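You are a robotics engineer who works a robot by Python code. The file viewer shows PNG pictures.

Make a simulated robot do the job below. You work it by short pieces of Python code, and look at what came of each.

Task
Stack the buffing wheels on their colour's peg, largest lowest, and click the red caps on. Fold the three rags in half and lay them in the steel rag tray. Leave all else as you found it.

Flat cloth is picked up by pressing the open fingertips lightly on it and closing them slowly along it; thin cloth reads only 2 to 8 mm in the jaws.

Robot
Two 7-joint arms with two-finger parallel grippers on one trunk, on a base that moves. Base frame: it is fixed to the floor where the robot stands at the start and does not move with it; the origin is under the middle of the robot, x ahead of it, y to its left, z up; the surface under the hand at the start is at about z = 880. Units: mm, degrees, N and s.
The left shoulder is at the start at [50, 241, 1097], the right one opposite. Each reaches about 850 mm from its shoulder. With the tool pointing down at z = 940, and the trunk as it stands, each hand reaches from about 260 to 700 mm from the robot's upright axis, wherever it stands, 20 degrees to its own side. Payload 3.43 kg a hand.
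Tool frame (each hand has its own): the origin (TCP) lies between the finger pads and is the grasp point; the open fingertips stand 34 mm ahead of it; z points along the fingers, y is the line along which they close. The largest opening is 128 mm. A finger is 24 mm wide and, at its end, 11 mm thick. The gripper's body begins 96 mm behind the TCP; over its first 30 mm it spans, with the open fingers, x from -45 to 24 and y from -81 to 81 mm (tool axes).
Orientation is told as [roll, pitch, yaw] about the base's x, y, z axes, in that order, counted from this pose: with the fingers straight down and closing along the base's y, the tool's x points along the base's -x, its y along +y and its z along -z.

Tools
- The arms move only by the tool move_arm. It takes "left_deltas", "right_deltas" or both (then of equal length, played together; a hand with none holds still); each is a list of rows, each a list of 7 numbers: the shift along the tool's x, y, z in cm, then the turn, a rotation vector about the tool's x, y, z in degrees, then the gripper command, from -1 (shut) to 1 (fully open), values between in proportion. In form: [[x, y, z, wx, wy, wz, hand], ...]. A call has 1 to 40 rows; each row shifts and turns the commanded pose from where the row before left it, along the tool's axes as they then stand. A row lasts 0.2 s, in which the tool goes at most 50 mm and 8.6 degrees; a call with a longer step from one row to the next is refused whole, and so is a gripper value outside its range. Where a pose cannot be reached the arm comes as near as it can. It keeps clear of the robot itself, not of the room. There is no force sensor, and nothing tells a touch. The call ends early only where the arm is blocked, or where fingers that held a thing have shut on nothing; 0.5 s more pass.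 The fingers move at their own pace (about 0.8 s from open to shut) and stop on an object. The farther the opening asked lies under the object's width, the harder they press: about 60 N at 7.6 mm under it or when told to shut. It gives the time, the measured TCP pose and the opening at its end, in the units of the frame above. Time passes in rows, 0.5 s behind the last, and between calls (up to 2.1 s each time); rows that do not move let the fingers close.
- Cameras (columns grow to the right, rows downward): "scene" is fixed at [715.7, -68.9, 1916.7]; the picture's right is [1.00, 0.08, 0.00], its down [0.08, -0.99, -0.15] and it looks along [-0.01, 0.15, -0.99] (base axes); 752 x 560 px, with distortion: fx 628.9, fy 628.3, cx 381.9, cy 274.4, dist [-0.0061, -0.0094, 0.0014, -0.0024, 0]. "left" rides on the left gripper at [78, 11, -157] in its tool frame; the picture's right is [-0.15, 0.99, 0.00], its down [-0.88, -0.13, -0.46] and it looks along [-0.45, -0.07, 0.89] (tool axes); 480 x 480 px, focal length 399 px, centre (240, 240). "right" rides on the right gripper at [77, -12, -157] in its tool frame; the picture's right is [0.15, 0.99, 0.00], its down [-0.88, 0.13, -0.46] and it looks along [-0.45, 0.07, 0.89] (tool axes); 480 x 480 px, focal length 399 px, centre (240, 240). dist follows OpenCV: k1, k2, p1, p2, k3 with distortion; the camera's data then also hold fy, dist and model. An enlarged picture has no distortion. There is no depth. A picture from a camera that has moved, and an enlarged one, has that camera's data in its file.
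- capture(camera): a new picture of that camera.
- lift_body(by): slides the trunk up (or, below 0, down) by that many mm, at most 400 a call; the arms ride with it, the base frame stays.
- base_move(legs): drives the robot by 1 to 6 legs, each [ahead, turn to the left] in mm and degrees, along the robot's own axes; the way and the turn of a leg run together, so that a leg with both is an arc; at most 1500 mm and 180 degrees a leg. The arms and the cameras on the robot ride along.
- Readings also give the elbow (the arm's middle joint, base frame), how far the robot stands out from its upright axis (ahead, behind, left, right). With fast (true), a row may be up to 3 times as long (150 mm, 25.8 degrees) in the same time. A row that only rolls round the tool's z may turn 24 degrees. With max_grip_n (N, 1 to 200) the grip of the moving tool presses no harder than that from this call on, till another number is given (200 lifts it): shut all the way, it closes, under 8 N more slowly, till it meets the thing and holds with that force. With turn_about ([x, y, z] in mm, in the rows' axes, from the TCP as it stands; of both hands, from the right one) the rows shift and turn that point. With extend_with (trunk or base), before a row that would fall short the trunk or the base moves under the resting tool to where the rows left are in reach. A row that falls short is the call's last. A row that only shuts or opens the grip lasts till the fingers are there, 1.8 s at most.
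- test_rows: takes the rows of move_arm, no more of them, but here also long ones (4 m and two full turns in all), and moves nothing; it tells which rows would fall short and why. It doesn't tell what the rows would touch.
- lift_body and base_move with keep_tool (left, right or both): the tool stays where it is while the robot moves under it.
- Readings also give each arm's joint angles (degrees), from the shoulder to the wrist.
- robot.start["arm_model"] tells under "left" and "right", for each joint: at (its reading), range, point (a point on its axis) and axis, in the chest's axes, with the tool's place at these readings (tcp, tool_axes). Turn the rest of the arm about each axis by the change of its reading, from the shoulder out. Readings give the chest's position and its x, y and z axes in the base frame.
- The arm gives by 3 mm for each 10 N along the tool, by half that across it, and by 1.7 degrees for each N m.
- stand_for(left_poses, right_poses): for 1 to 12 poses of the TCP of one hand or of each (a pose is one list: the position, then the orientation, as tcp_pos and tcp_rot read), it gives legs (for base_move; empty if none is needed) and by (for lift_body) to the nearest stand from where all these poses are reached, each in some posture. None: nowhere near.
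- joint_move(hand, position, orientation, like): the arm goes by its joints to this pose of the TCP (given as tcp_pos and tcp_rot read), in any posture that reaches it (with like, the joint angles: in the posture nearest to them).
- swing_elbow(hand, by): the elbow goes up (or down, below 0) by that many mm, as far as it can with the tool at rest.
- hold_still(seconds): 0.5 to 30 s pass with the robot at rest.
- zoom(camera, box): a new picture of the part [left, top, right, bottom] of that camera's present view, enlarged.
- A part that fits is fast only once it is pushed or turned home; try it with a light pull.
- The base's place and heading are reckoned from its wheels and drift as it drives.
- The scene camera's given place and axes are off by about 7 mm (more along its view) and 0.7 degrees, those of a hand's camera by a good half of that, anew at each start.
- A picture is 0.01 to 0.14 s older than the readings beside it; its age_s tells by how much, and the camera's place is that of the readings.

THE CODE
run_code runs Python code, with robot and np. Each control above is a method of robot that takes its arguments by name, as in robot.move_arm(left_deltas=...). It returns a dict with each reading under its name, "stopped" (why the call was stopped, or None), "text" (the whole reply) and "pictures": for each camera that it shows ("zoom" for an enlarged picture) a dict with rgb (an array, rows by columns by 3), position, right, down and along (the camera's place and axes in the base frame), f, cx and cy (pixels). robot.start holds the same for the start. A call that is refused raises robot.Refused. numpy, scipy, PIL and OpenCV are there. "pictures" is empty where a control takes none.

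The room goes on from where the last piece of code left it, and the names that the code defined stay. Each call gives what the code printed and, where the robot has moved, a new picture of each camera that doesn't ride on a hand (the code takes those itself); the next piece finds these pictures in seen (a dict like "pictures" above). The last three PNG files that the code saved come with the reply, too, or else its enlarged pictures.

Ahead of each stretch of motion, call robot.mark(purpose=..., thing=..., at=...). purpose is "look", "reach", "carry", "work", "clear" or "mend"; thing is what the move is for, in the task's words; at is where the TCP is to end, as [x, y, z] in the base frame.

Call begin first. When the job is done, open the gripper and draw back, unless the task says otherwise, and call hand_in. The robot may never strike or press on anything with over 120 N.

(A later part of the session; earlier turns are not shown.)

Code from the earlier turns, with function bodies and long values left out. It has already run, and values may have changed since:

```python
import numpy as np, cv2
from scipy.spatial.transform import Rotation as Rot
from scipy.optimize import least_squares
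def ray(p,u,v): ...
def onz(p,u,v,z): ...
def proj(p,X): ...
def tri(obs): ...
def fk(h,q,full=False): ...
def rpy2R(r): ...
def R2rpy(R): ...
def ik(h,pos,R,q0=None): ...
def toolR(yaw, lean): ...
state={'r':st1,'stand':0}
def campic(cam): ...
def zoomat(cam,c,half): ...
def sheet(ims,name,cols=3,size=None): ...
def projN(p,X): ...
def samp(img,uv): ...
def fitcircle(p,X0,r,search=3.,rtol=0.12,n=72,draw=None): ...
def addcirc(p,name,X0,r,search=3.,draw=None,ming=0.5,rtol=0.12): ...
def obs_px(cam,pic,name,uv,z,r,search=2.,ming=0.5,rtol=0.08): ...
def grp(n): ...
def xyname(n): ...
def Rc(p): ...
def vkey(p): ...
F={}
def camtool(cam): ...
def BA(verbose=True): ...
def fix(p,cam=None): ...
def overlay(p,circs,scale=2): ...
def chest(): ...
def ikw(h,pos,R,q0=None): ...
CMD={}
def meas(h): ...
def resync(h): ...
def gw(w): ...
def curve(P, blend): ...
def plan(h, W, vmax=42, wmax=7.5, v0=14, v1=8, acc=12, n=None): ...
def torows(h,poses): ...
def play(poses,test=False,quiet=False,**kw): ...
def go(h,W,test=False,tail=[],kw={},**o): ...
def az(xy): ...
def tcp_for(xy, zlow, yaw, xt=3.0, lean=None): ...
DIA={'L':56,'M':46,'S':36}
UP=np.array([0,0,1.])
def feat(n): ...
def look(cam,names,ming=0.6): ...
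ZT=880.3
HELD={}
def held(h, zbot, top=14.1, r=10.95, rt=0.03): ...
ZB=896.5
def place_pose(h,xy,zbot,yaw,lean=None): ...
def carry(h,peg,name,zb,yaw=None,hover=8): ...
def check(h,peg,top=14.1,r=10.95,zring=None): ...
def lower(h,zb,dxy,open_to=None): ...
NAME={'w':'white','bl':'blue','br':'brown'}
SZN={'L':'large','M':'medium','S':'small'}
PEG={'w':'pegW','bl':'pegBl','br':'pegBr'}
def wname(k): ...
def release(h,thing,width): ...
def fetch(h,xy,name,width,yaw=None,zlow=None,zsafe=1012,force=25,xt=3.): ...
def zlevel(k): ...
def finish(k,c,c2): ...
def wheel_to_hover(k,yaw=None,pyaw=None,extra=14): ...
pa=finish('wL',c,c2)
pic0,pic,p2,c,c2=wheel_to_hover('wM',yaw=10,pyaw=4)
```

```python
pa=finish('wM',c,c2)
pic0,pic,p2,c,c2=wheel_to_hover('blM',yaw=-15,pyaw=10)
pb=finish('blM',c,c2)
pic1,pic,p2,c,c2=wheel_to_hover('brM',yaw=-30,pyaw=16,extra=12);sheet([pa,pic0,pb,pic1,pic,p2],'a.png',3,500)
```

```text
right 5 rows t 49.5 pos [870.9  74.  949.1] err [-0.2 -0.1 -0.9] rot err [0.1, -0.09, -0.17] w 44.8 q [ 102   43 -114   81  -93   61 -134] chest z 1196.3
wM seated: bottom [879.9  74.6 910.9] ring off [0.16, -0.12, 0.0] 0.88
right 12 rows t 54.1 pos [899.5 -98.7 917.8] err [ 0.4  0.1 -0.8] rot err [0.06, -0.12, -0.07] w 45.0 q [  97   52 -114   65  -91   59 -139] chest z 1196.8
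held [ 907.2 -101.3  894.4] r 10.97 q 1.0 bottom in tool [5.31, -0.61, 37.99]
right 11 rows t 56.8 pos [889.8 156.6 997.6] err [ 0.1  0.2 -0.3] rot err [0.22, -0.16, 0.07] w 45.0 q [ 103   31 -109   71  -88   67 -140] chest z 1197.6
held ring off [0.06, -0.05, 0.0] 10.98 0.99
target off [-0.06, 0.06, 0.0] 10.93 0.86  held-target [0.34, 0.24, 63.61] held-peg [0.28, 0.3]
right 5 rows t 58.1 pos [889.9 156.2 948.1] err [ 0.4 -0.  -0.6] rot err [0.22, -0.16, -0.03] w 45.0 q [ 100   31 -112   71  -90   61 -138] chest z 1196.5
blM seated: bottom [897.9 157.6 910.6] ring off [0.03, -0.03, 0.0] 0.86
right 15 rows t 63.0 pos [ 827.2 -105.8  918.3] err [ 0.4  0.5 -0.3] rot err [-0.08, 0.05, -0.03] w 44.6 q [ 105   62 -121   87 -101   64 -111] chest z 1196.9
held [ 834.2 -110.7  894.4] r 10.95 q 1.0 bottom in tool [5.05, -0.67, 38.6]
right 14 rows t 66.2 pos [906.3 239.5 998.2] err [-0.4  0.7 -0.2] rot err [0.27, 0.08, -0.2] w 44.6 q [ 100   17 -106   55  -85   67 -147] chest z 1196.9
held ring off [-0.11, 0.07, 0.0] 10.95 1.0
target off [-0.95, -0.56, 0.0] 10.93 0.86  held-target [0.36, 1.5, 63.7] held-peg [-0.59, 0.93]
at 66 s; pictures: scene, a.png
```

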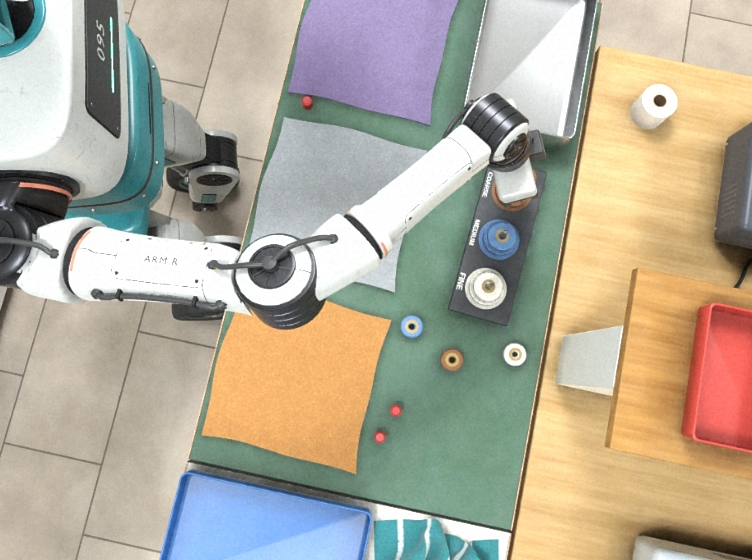

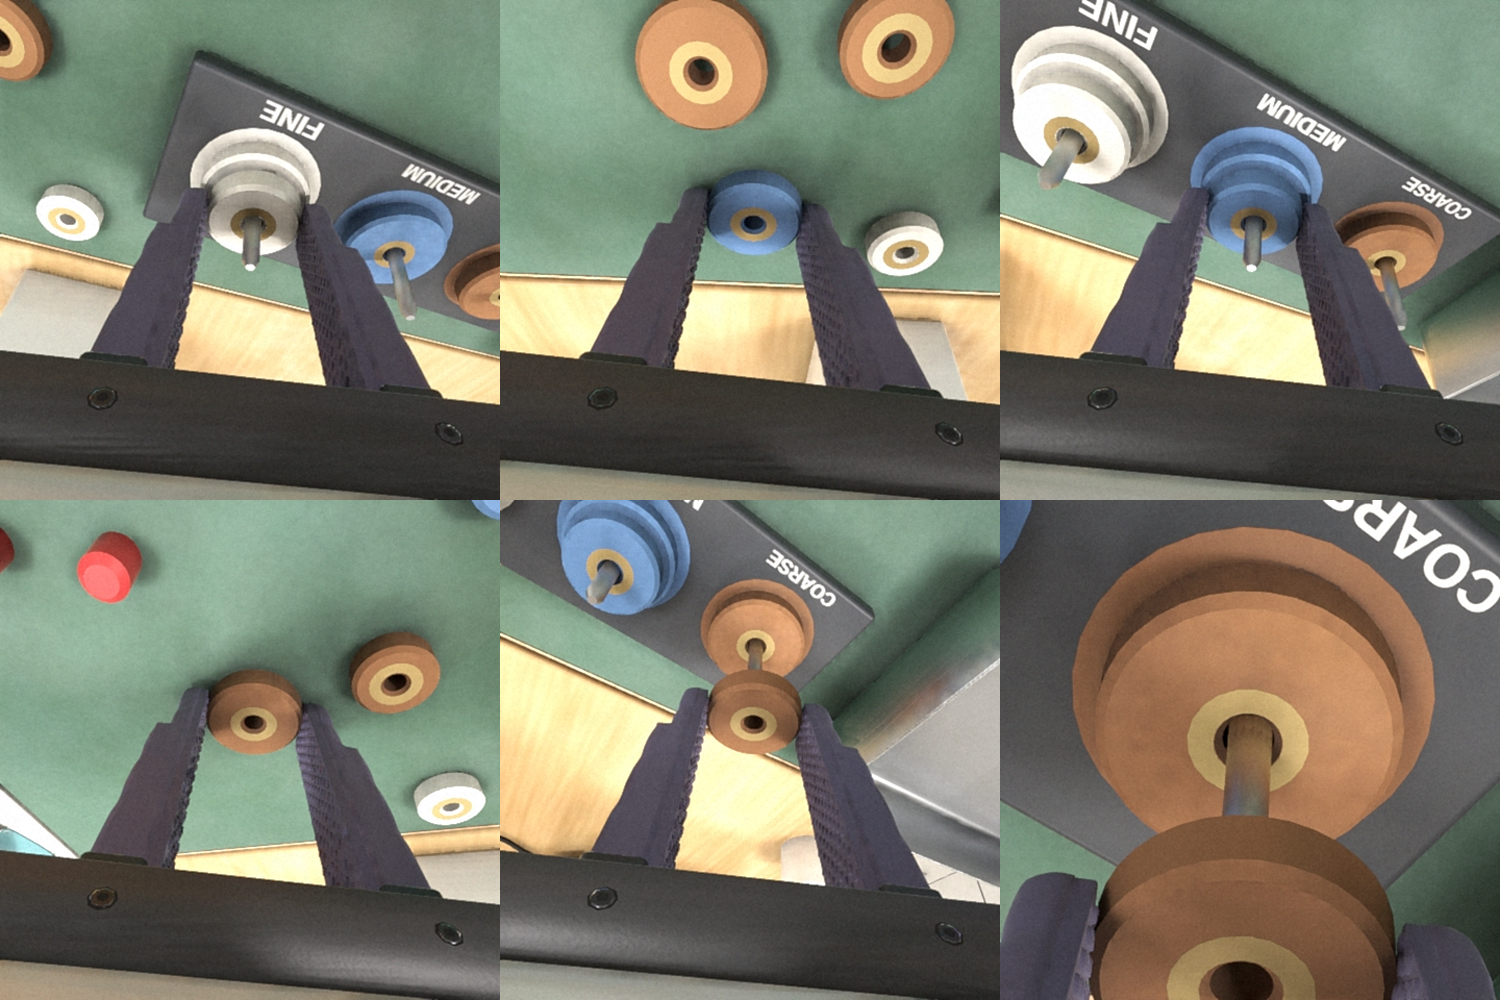

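```python
pa=finish('brM',c,c2)
pic0,pic,p2,c,c2=wheel_to_hover('brS',yaw=-5,pyaw=16)
pb=finish('brS',c,c2)
pic0,pic,p2,c,c2=wheel_to_hover('blS',yaw=2,pyaw=10)
pc=finish('blS',c,c2)
pic1,pic,p2,c,c2=wheel_to_hover('wS',yaw=-6,pyaw=4);sheet([pa,pb,pc,pic1,pic,p2],'a.png',3,500)
```

```text
right 5 rows t 67.6 pos [907.3 238.4 949. ] err [ 0.2  0.2 -0.1] rot err [0.18, 0.05, -0.23] w 44.6 q [  95   17 -107   55  -88   63 -146] chest z 1196.9
brM seated: bottom [915.4 240.7 911. ] ring off [-0.06, 0.22, 0.0] 0.83
right 15 rows t 72.6 pos [824.9 -44.1 918.3] err [ 0.3  0.2 -0.3] rot err [0.08, -0.11, -0.17] w 34.7 q [ 103   62 -118   92 -100   60 -131] chest z 1196.2
held [833.1 -45.2 894.4] r 10.96 q 1.0 bottom in tool [5.28, -0.43, 38.53]
right 12 rows t 75.4 pos [907.1 239.5 998.3] err [ 0.1  0.6 -0.1] rot err [-0.06, 0.19, 0.0] w 34.7 q [ 100   17 -107   55  -85   67 -148] chest z 1196.5
held ring off [0.17, 0.33, 0.0] 10.93 1.0
target off [0.13, 0.25, 0.0] 10.94 0.92  held-target [0.03, 0.68, 49.76] held-peg [0.17, 0.93]
right 4 rows t 76.7 pos [907.  238.5 963. ] err [ 0.1  0.2 -0.1] rot err [-0.06, 0.19, 0.0] w 34.7 q [  97   17 -108   55  -86   64 -147] chest z 1196.5
brS seated: bottom [914.8 240.6 925. ] ring off [0.16, 0.16, 0.0] 0.89
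right 14 rows t 81.6 pos [755.6   2.9 918.5] err [-0.4  0.1 -0.1] rot err [0.0, 0.0, 0.1] w 34.6 q [ 107   66 -122  111 -106   61 -123] chest z 1196.6
held [765.2   3.1 894.4] r 10.99 q 1.0 bottom in tool [4.07, -0.12, 39.17]
right 10 rows t 84.0 pos [887.8 157.3 998.3] err [-0.3  1.2 -0.3] rot err [-0.06, -0.21, -0.13] w 34.6 q [ 104   31 -110   72  -88   66 -139] chest z 1196.9
held ring off [-0.23, 0.05, 0.0] 11.02 0.99
target off [-0.22, 0.43, 0.0] 10.96 0.9  held-target [-0.21, 0.73, 49.63] held-peg [-0.43, 1.16]
right 4 rows t 85.1 pos [888.2 155.6 962.4] err [-0.2  0.2 -1. ] rot err [-0.06, -0.21, -0.23] w 34.6 q [ 100   31 -111   72  -90   63 -138] chest z 1196.9
blS seated: bottom [897.8 157.1 924.2] ring off [-0.08, 0.11, 0.0] 0.86
right 12 rows t 89.5 pos [925.6 -26.9 918.1] err [ 0.1  0.5 -0.5] rot err [0.1, 0.09, 0.23] w 34.7 q [  95   43 -113   59  -88   58 -146] chest z 1197.5
held [933.9 -28.  894.4] r 10.97 q 1.0 bottom in tool [4.97, -0.33, 38.4]
right 7 rows t 91.3 pos [871.7  74.7 997.7] err [-0.2  0.8 -0.5] rot err [0.19, 0.01, -0.03] w 34.7 q [ 107   43 -112   80  -90   66 -137] chest z 1196.3
held ring off [-0.01, -0.04, 0.0] 10.98 1.0
target off [-1.29, 0.55, 0.0] 10.92 0.86  held-target [1.02, 0.37, 49.42] held-peg [-0.26, 0.92]
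at 91 s; pictures: scene, a.png
```

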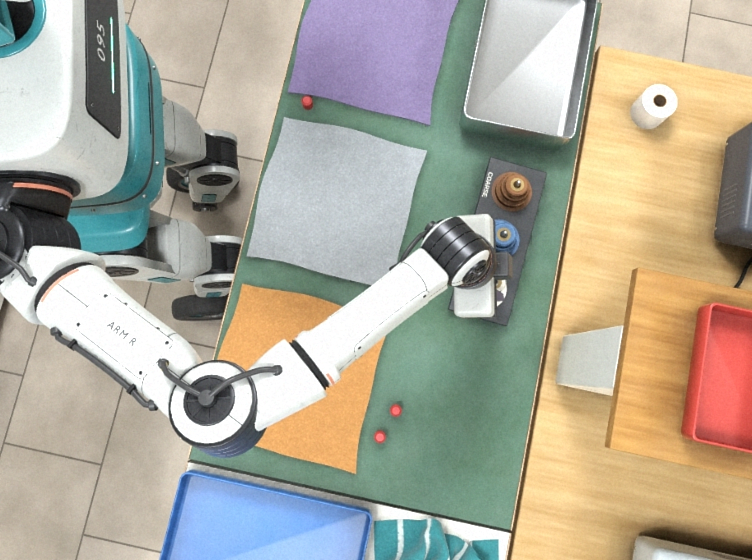

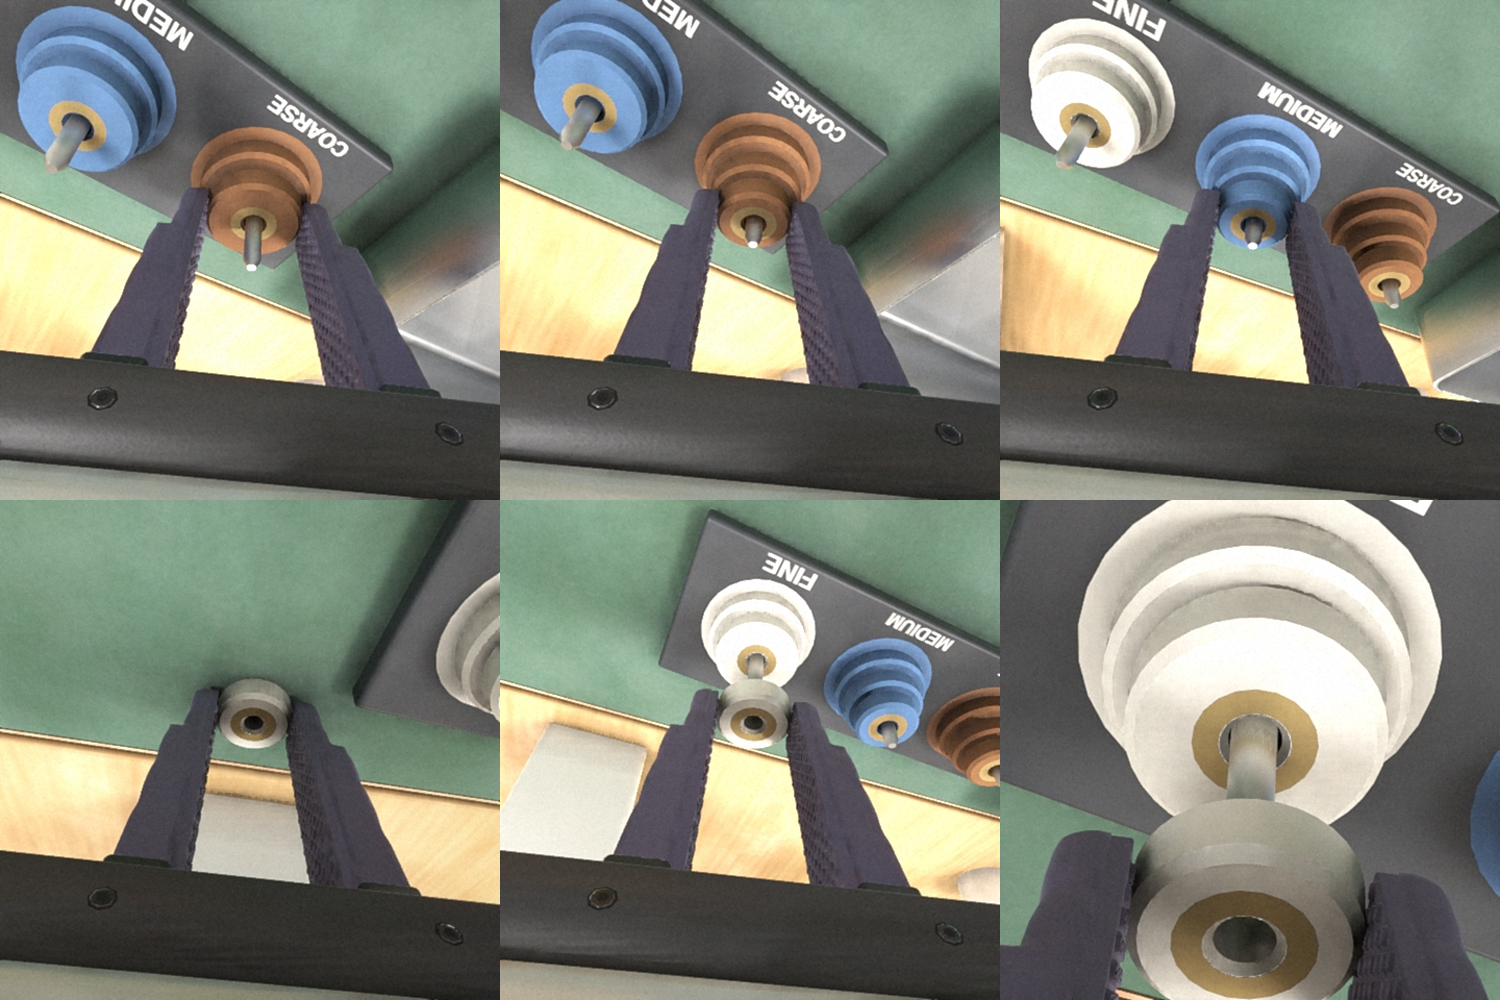

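```python
pa=finish('wS',c,c2)
HC=21.4
def cap_to_hover(k,peg,yaw,pyaw,zsafe=1012):
    fetch('right',F[k],'red cap',18+16,yaw,zlow=ZT+5,force=45,xt=4.,zsafe=zsafe)
    pic0,z0=held('right',ZT,top=HC,r=6.05);w=state['r']['right_grip_width'];assert 13<w<19,w
    HELD['right']['b'][1]=-0.1
    carry('right',peg,'red cap',940,pyaw,hover=14)
    return (pic0,)+capcheck(peg)
def capcheck(peg):
    h='right';m,Rm=meas(h);b=m+Rm@HELD[h]['b'];pic=dict(campic(h),cam=h,stand=state['stand']);q=fix(pic);dr=[]
    X=b+HC*UP;p=zoomat(h,projN(q,X-15*UP),55);c,rr,g=fitcircle(fix(p),X,6.05,2,draw=dr,rtol=.03)
    print('cap bottom',b,'top off',np.round(c-X,2).tolist(),round(rr,2),round(g,2))
    X2,r2=feat(peg);p2=zoomat(h,projN(q,X2),75);c2,rr,g=fitcircle(fix(p2),X2,r2,2,draw=dr,rtol=.01)
    print('disc off',np.round(c2-X2,2).tolist(),round(rr,2),round(g,2),' cap-disc',np.round(c-c2,2).tolist(), 'cap-peg',np.round(c[:2]-F[peg],2).tolist())
    return pic,p,c,c2,dr
pic0,pic,p,c,c2,dr=cap_to_hover('c1','pegBl',-15,10)
sheet([pa,pic0,pic,p]+dr,'a.png',3,500)
```

```text
right 4 rows t 92.4 pos [872.5  73.4 963.5] err [0.4 0.1 0.3] rot err [0.19, 0.01, 0.07] w 34.7 q [ 103   43 -113   80  -92   63 -136] chest z 1196.3
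wS seated: bottom [880.9  74.  925.7] ring off [0.03, -0.09, 0.0] 0.94
right 13 rows t 97.7 pos [ 741.1 -129.1  921.4] err [-0.5  0.5  0. ] rot err [-0.21, -0.05, -0.07] w 16.6 q [ 108   83 -120  108 -108   66 -126] chest z 1196.9
held [ 748.7 -131.7  901.7] r 5.99 q 0.88 bottom in tool [6.58, -0.43, 41.36]
right 13 rows t 100.7 pos [ 889.9  157.  1007.6] err [0.2 0.6 0.1] rot err [-0.28, -0.05, -0.2] w 16.6 q [ 104   31 -109   70  -88   68 -140] chest z 1197.1
cap bottom [897.8 158.1 966.5] top off [-0.08, 0.2, 0.0] 6.01 0.79
disc off [-0.18, 0.18, 0.0] 33.82 0.69  cap-disc [0.3, 0.38, 91.27] cap-peg [0.12, 0.56]
at 101 s; pictures: scene, a.png
```

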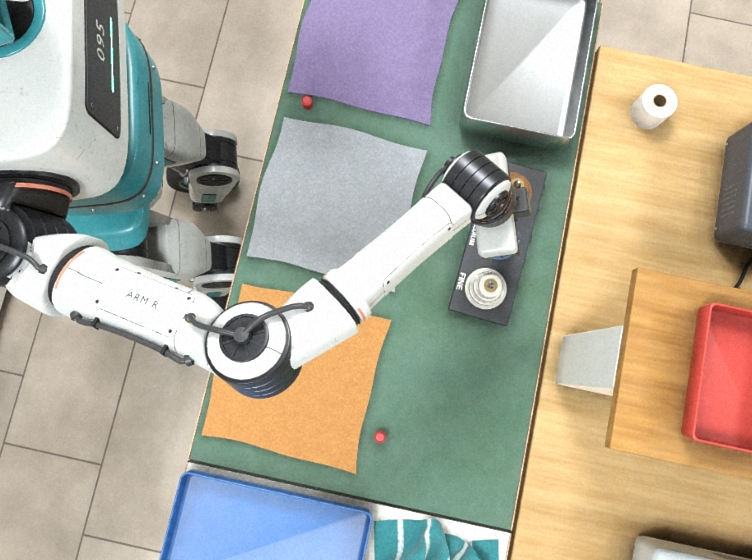

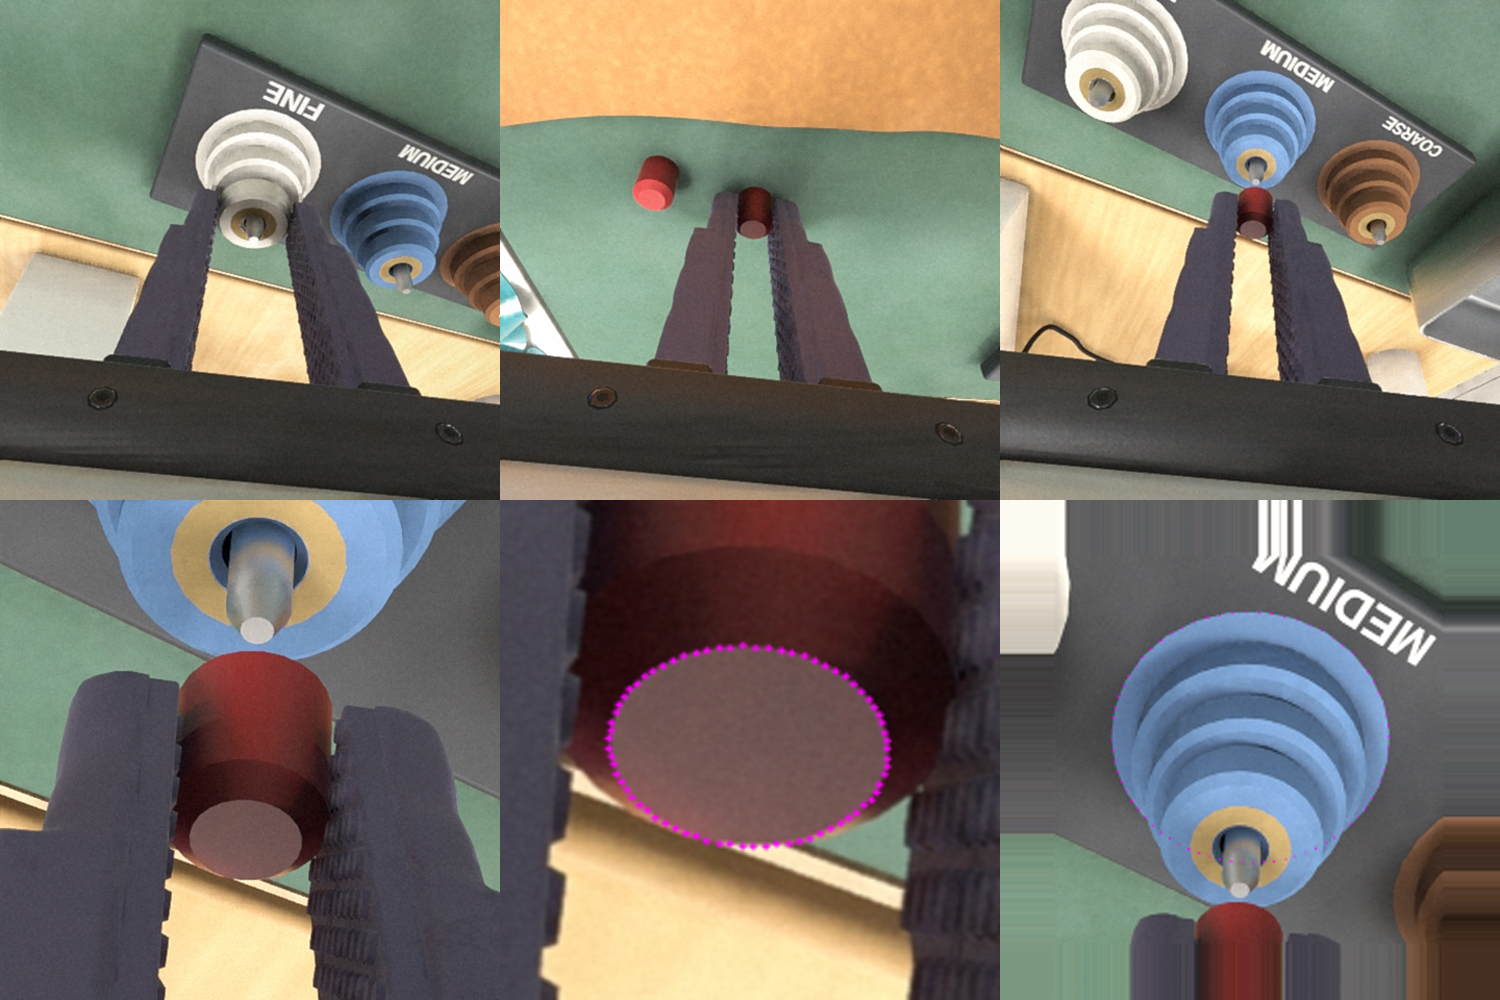

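```python
def cmd_bottom(h='right'):return CMD[h]['p']+CMD[h]['R']@HELD[h]['b']
def press(peg,zcmd,dxy=(0,0)):
    h='right';p0=CMD[h]['p'];b=cmd_bottom();fw=CMD[h]['R'][:,2]*[1,1,0];fw/=np.linalg.norm(fw)
    W=[]
    if b[2]>955:W+=[dict(p=p0+np.r_[dxy,956-b[2]],b=1,v=8),dict(p=p0+np.r_[dxy,942-b[2]],b=1,v=6)]
    end=p0+np.r_[dxy,zcmd-b[2]]+fw*.1*(min(b[2],941)-zcmd);W+=[dict(p=end,v=3)]
    robot.mark(purpose='work',thing='red cap',at=end.tolist())
    go(h,W,v0=5,v1=2.5,tail=[-1])
press('pegBl',934,-(c-c2)[:2]*.7)
pic,p,c,c2,dr=capcheck('pegBl');sheet([pic,p],'a.png',2,600)
```

```text
right 8 rows t 102.4 pos [889.4 156.5 983.6] err [-0.8  0.2  8.5] rot err [-0.19, -0.54, -0.3] w 16.6 q [ 103   31 -111   71  -89   64 -139] chest z 1196.6
cap bottom [897.7 157.6 942.6] top off [-0.33, 0.14, 0.0] 6.02 0.92
disc off [-0.35, 0.02, 0.0] 33.85 0.62  cap-disc [0.07, 0.03, 67.34] cap-peg [-0.27, 0.05]
at 102 s; pictures: scene, a.png
```

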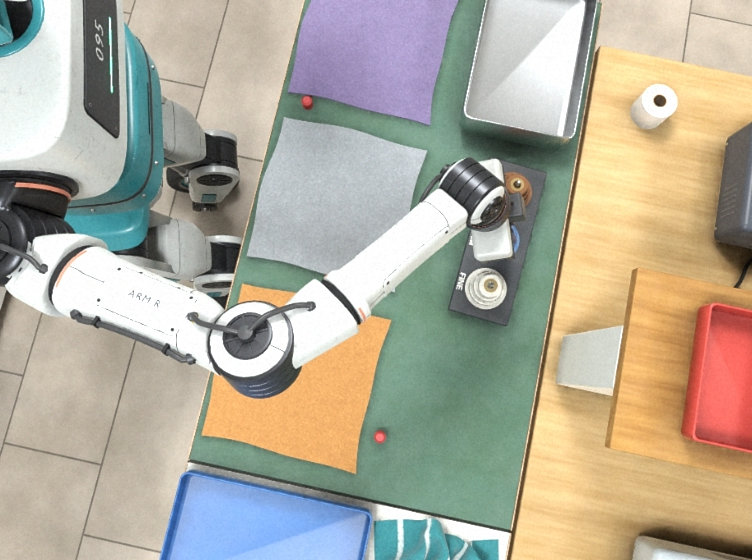

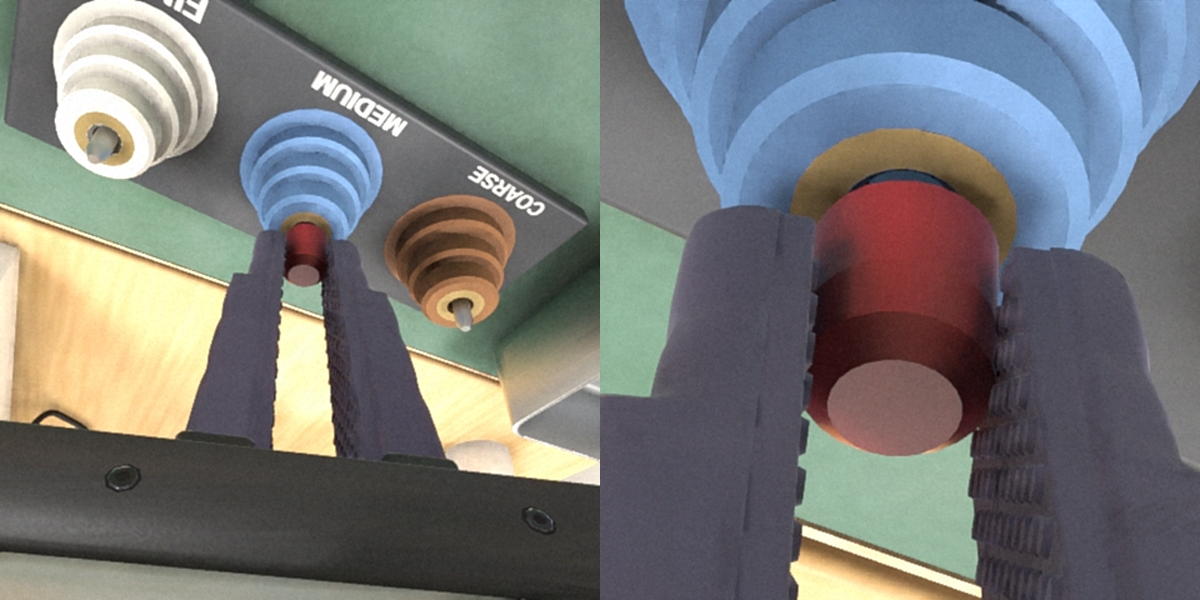

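```python
press('pegBl',928)
pic,p,c,c2,dr=capcheck('pegBl');sheet([pic,p],'a.png',2,600)
```

```text
right 4 rows t 103.3 pos [889.1 156.4 982.7] err [-1.7  0.  13.6] rot err [-0.16, -0.74, -0.3] w 16.6 q [ 102   31 -111   71  -89   64 -139] chest z 1196.6
cap bottom [897.5 157.5 941.7] top off [-0.23, -0.09, 0.0] 5.99 0.92
disc off [-0.04, -0.2, 0.0] 33.86 0.69  cap-disc [-0.28, -0.06, 66.47] cap-peg [-0.33, -0.25]
at 103 s; pictures: scene, a.png
```

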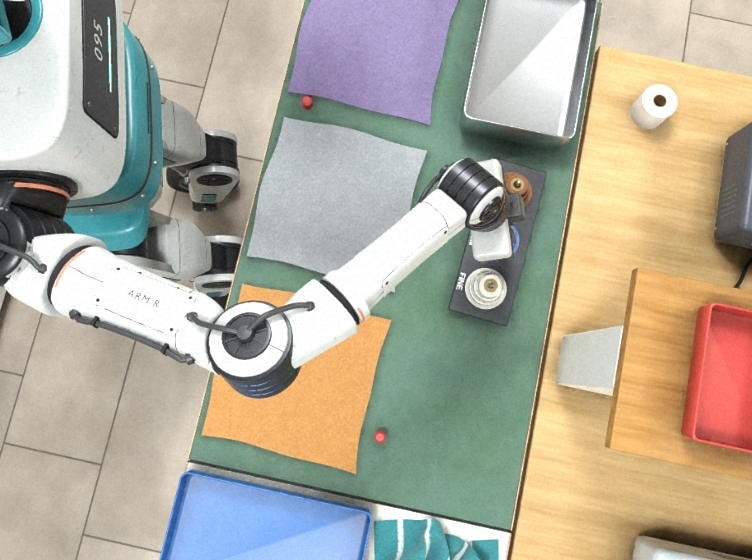

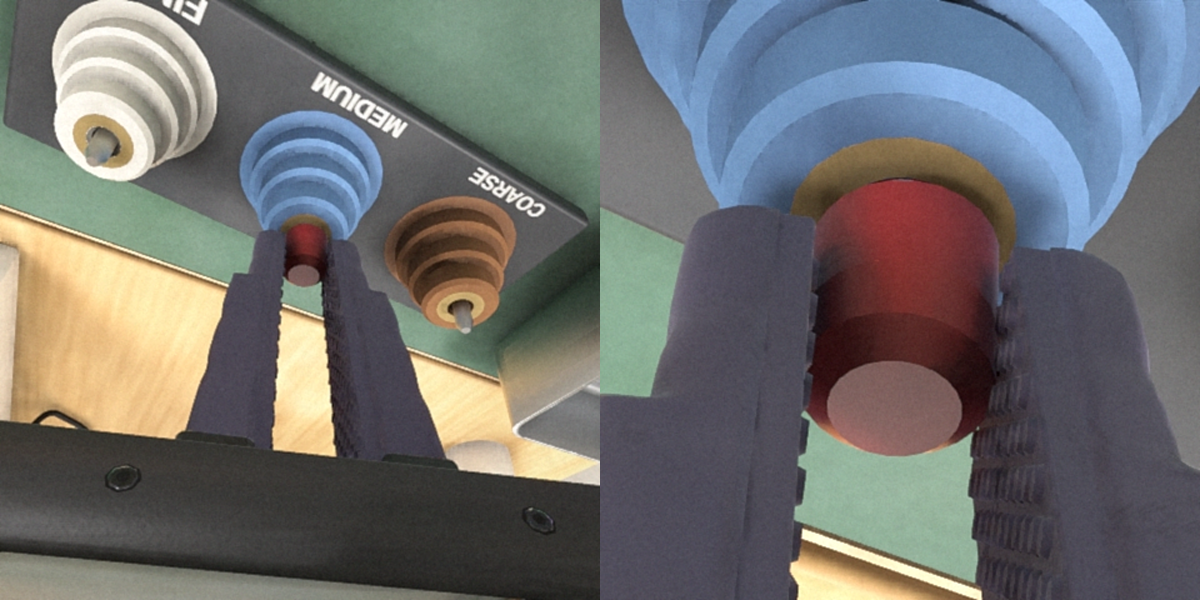

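```python
def unload_and_pull(peg,rise=6):
    h='right';m,Rm=meas(h);b=m+Rm@HELD[h]['b'];cb=cmd_bottom()
    robot.mark(purpose='work',thing='red cap',at=(m+(rise+1)*UP).tolist())
    go(h,[dict(p=CMD[h]['p']+np.r_[F[peg]-cb[:2],b[2]+0.8-cb[2]],v=8)],v0=6,v1=4)
    a=capz(peg)
    go(h,[dict(p=CMD[h]['p']+rise*UP,v=2.5)],v0=1,v1=2,kw=dict(max_grip_n=2))
    return a,capz(peg)
def capz(peg,z0=963.5):
    pic=dict(campic('right'),cam='right',stand=state['stand']);q=fix(pic);X=np.r_[F[peg],z0]
    p=zoomat('right',projN(q,X-12*UP),55);c,rr,g=fitcircle(fix(p),X,6.03,4,rtol=.04)
    o=fix(p)['position'];d=c-o;t=((F[peg]-o[:2])@d[:2])/(d[:2]@d[:2]);P=o+t*d
    print('cap top z on the peg axis',round(P[2],2),'side',np.round(P[:2]-F[peg],2).tolist(),'q',round(g,2));return p
a,b=unload_and_pull('pegBl');sheet([a,b],'a.png',2,600)
```

```text
right 2 rows t 104.0 pos [889.4 156.4 982.8] err [-0.3 -0.  -0.8] rot err [-0.26, -0.15, -0.1] w 16.6 q [ 103   31 -111   71  -88   65 -139] chest z 1196.1
cap top z on the peg axis 962.94 side [0.0, -0.01] q 0.89
right 3 rows t 105.2 pos [890.3 156.4 988.5] err [ 0.6 -0.  -1.1] rot err [-0.09, 0.49, -0.0] w 17.6 q [ 103   30 -110   70  -87   66 -140] chest z 1196.5
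cap top z on the peg axis 962.97 side [0.02, -0.07] q 0.93
at 105 s; pictures: scene, a.png
```

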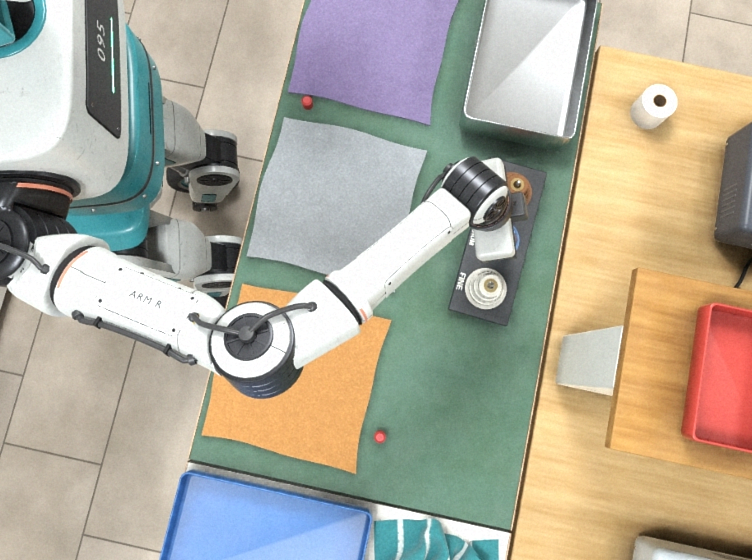

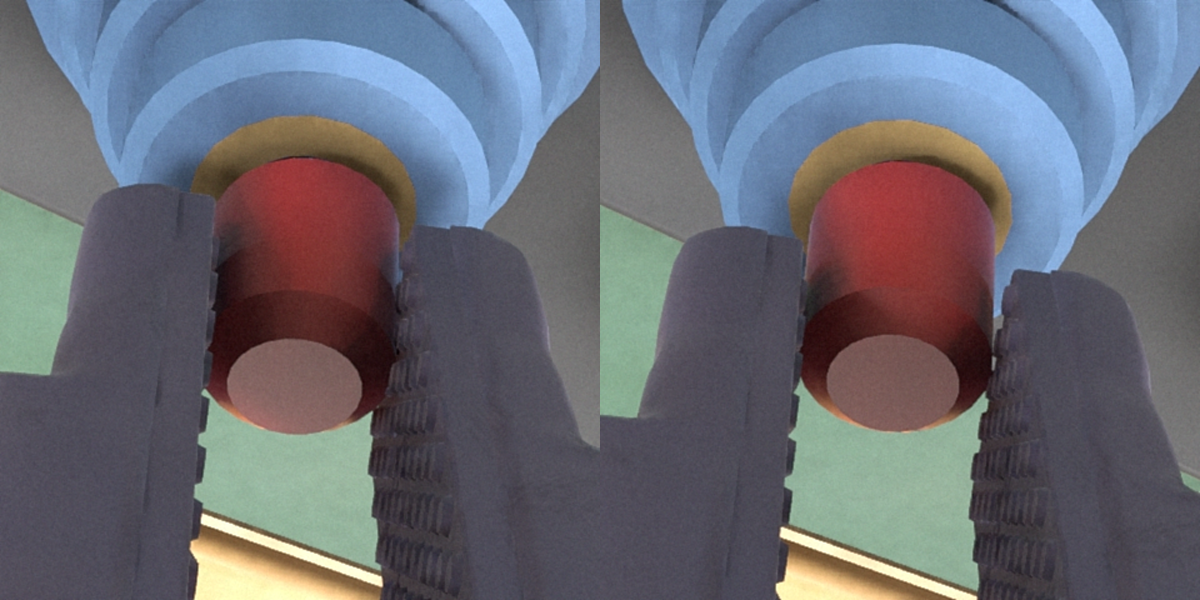

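```python
release('right','red cap',32)
pic0,pic,p,c,c2,dr=cap_to_hover('c2','pegW',-20,4,zsafe=1018)
sheet([pic0,pic,p],'a.png',3,500)
```

```text
right 16 rows t 111.2 pos [ 720.5 -171.4  921.1] err [ 0.5  0.1 -0.3] rot err [-0.2, 0.28, 0.3] w 16.7 q [ 109   89 -119  108 -109   68 -128] chest z 1196.7
held [ 728.2 -174.8  901.7] r 6.03 q 0.94 bottom in tool [5.88, -0.41, 41.25]
right 12 rows t 114.1 pos [ 872.6   73.8 1006.4] err [ 0.8 -0.1 -0.8] rot err [-0.09, -0.11, 0.07] w 16.7 q [ 107   44 -111   80  -90   68 -137] chest z 1196.6
cap bottom [881.2  74.2 965.6] top off [-0.15, -0.01, 0.0] 6.04 0.86
disc off [-0.3, -0.26, 0.0] 33.89 0.71  cap-disc [1.01, 0.14, 90.43] cap-peg [0.71, -0.12]
at 114 s; pictures: scene, a.png
```

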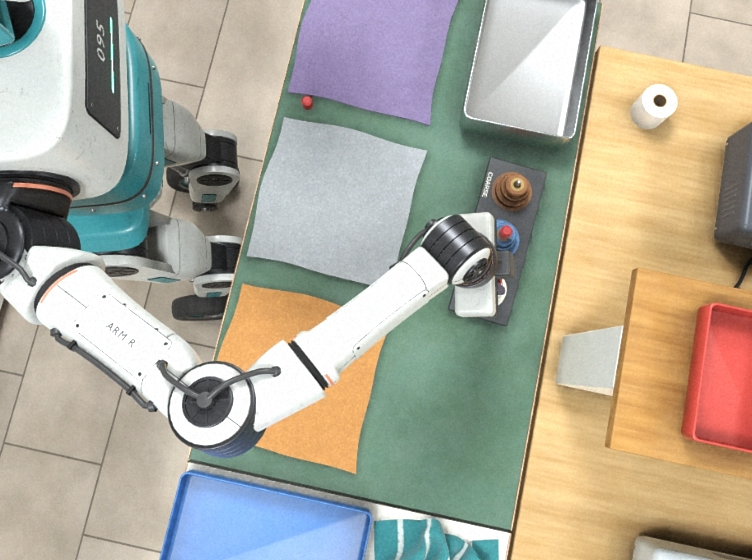

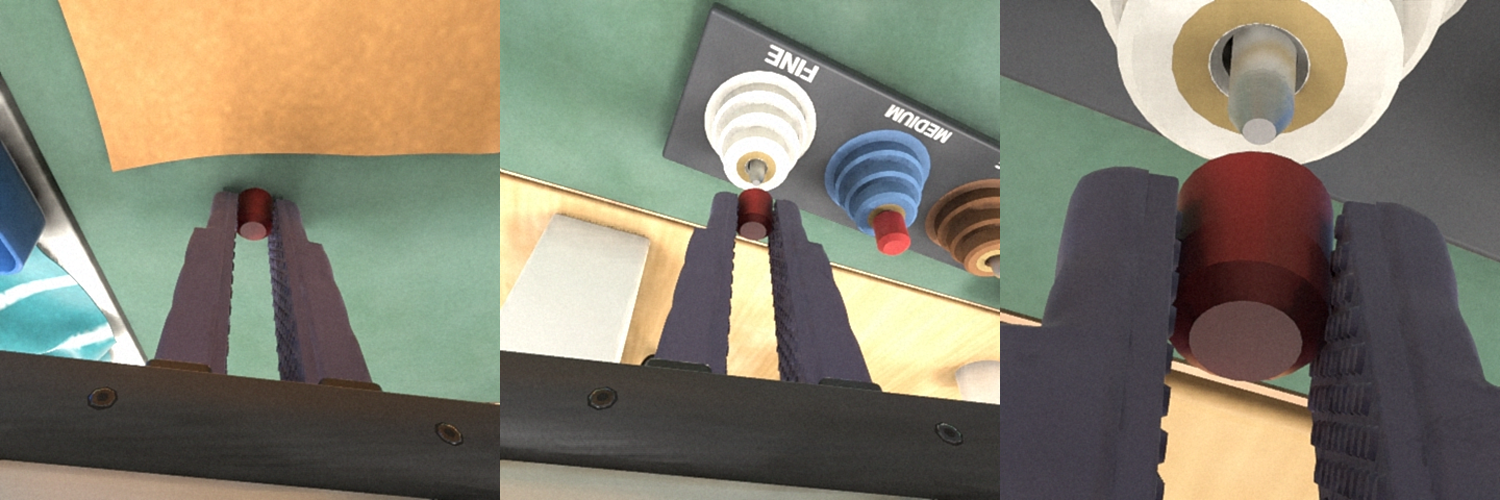

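```python
press('pegW',925,-(c-c2)[:2]*.7)
pic,p,c,c2,dr=capcheck('pegW');capz('pegW');sheet([pic,p],'a.png',2,600)
```

```text
right 11 rows t 116.3 pos [872.1  74.4 982. ] err [-0.6  0.5 16.2] rot err [-0.1, -1.21, -0.07] w 16.9 q [ 104   44 -111   81  -93   65 -136] chest z 1196.7
cap bottom [881.5  74.8 941.4] top off [-0.16, 0.11, 0.0] 6.03 0.97
disc off [-0.19, -0.13, 0.0] 33.9 0.68  cap-disc [1.17, 0.7, 66.2] cap-peg [0.98, 0.57]
cap top z on the peg axis 963.85 side [-0.06, 0.4] q 0.94
at 116 s; pictures: scene, a.png
```

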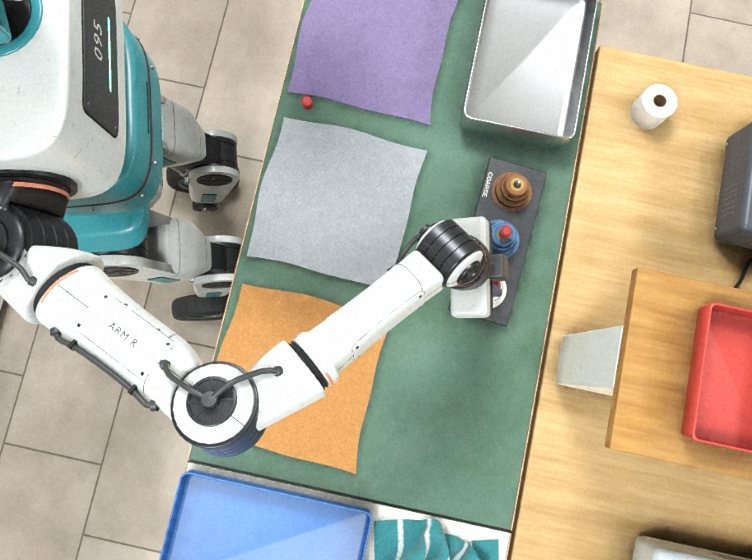

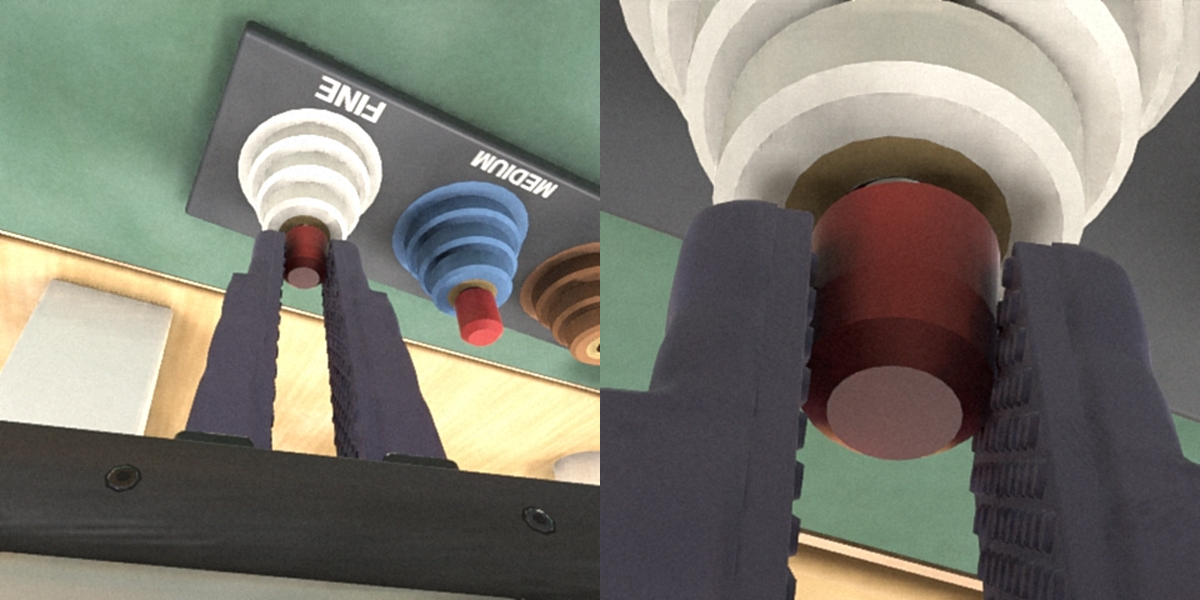

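```python
a,b=unload_and_pull('pegW');sheet([a,b],'a.png',2,600)
```

```text
right 3 rows t 117.2 pos [872.2  74.2 982.5] err [ 0.4  0.3 -0.5] rot err [-0.17, -0.21, 0.03] w 16.9 q [ 104   44 -111   81  -92   66 -136] chest z 1196.2
cap top z on the peg axis 964.47 side [-0.02, 0.15] q 0.93
right 3 rows t 118.2 pos [872.5  74.1 989.7] err [0.7 0.2 0.7] rot err [-0.09, -0.01, 0.07] w 17.6 q [ 105   44 -110   80  -91   67 -137] chest z 1196.6
cap top z on the peg axis 960.06 side [0.4, -2.75] q 0.35
at 118 s; pictures: scene, a.png
```

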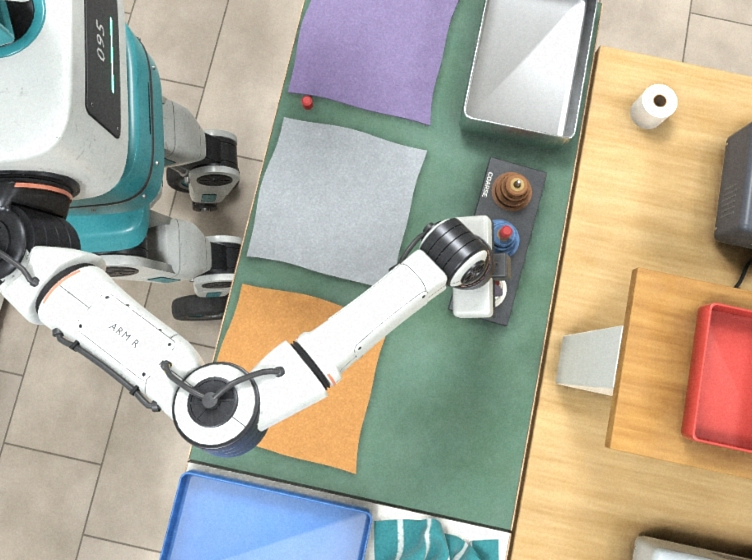

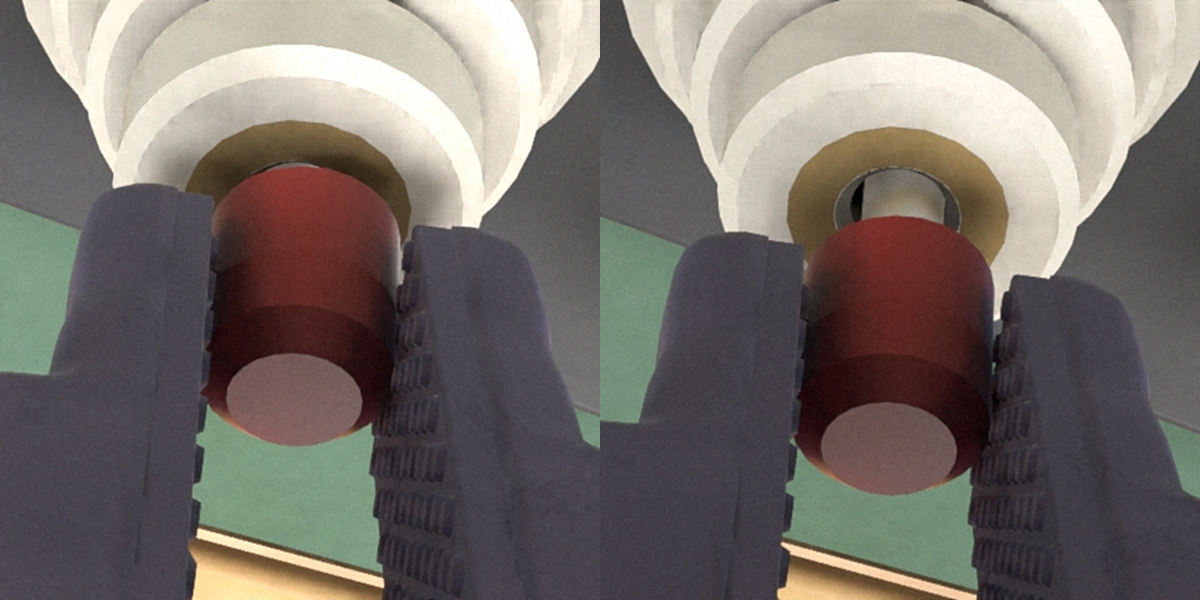

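```python
def capfit(p,B0,up0=UP,draw=None):
    q=fix(p);img=cv2.GaussianBlur(p['rgb'].astype(np.float32),(0,0),1.2);o=q['position']
    f=(B0-o)*[1,1,0];f/=np.linalg.norm(f);s=np.cross(UP,f)
    def model(x):
        B=B0+x[:3];Q=Rot.from_rotvec(s*x[3]+f*x[4]).as_matrix();out=[]
        for hgt,r,a in((HC,6.03,np.linspace(0,360,40,endpoint=False)),(HC-3,9,np.linspace(130,230,15)),(0,9,np.linspace(125,235,21))):
            a=np.radians(a);e=np.cos(a)[:,None]*f+np.sin(a)[:,None]*s;t=-np.sin(a)[:,None]*f+np.cos(a)[:,None]*s
            P=B+(e*r+hgt*UP)@Q.T;uv=projN(q,P);tt=projN(q,P+.1*t@Q.T)-uv;tt/=np.linalg.norm(tt,axis=1)[:,None];out.append(np.c_[uv,-tt[:,1],tt[:,0]])
        return np.vstack(out)
    x=np.zeros(5)
    for w in (14,7,4):
        M=model(x);t=np.linspace(-w,w,4*w+1);S=M[:,None,:2]+M[:,None,2:]*t[None,:,None]
        Gd=np.linalg.norm(np.gradient(samp(img,S),axis=1),axis=-1);E=S[np.arange(len(M)),Gd.argmax(1)]
        def res(x):
            M=model(x);return np.r_[((E-M[:,:2])*M[:,2:]).sum(1),x[:3]/3,x[3:]/.2]
        sol=least_squares(res,x,loss='cauchy',f_scale=.7,x_scale=[1,1,1,.05,.05]);x=sol.x
    if draw is not None:
        im=p['rgb'].copy()
        for u in model(x):cv2.circle(im,(int(u[0]),int(u[1])),1,(0,255,255),-1)
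        draw.append(im)
    print('bottom',np.round(B0+x[:3],2).tolist(),'tilt fwd,side',np.round(np.degrees(x[3:]),1).tolist(),'inl',np.mean(np.abs(sol.fun[:-5])<1).round(2))
    return B0+x[:3],Rot.from_rotvec(s*x[3]+f*x[4]).apply(UP)
dr=[]
def B_of(p):return p['tcp']+rpy2R(p['rot'])@HELD['right']['b']
print(F['pegW'])
for z in (HELD['right']['zoom'],p,a,b):print(B_of(z));B,up=capfit(z,B_of(z),draw=dr)
sheet(dr,'a.png',4)
```

```text
[880.4  74.4]
[ 728.3 -174.5  880.3]
bottom [728.73, -174.94, 879.95] tilt fwd,side [-0.5, 0.0] inl 0.87
[881.5  74.8 941.4]
bottom [881.59, 74.87, 941.23] tilt fwd,side [-0.1, -0.3] inl 0.88
[880.9  74.6 941.8]
bottom [880.74, 74.5, 942.08] tilt fwd,side [1.8, -0.1] inl 0.89
[881.1  74.5 948.9]
bottom [881.26, 74.46, 949.03] tilt fwd,side [1.7, -0.1] inl 0.92
at 118 s; pictures: a.png
```

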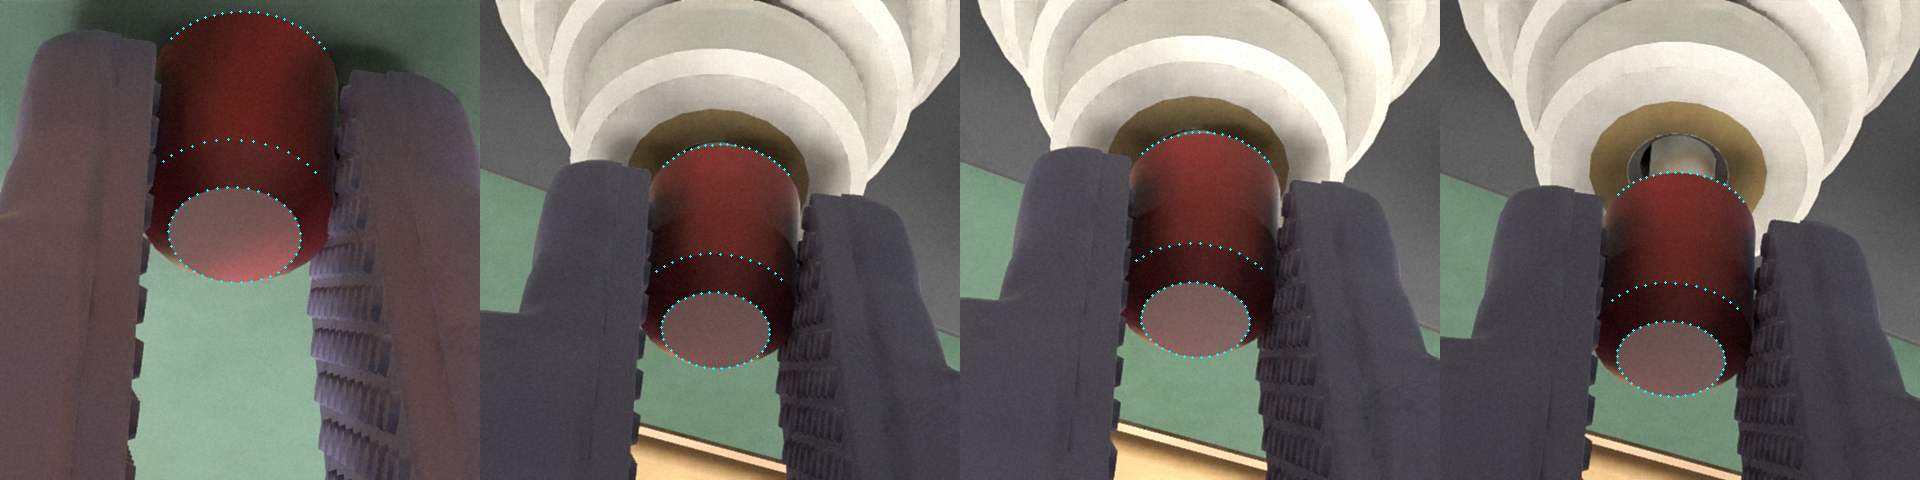

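```python
h='right';m,Rm=meas(h);HELD[h]['b']=Rm.T@(B-m)
p1,R1_=place_pose(h,F['pegW']-[.5,0],958,4,lean=21.2)
robot.mark(purpose='mend',thing='red cap',at=p1.tolist())
go(h,[dict(p=p1,R=R1_,v=6)],v0=1,v1=3,kw=dict(max_grip_n=45))
def capstate(peg):
    m,Rm=meas('right');B0=m+Rm@HELD['right']['b'];pic=dict(campic('right'),cam='right',stand=state['stand']);q=fix(pic);dr=[]
    p=zoomat('right',projN(q,B0+6*UP),55);B,up=capfit(p,B0,draw=dr)
    X2,r2=feat(peg);p2=zoomat('right',projN(q,X2),75);c2,rr,g=fitcircle(fix(p2),X2,r2,1.5,rtol=.01)
    print('disc off',np.round(c2-X2,2)[:2].tolist(),round(g,2),'cap mid - disc',np.round((B+11*up-c2)[:2],2).tolist());return B,up,c2,dr[0]
B,up,c2,im=capstate('pegW');sheet([im],'a.png',1,720)
```

```text
right 2 rows t 119.1 pos [870.8  74.3 999. ] err [0.5 0.4 0.5] rot err [-0.11, 0.19, 0.06] w 16.9 q [ 106   44 -110   82  -92   67 -136] chest z 1196.5
bottom [880.29, 74.67, 958.24] tilt fwd,side [0.8, -0.2] inl 0.93
disc off [-0.2, -0.25] 0.72 cap mid - disc [0.23, 0.62]
at 119 s; pictures: scene, a.png
```

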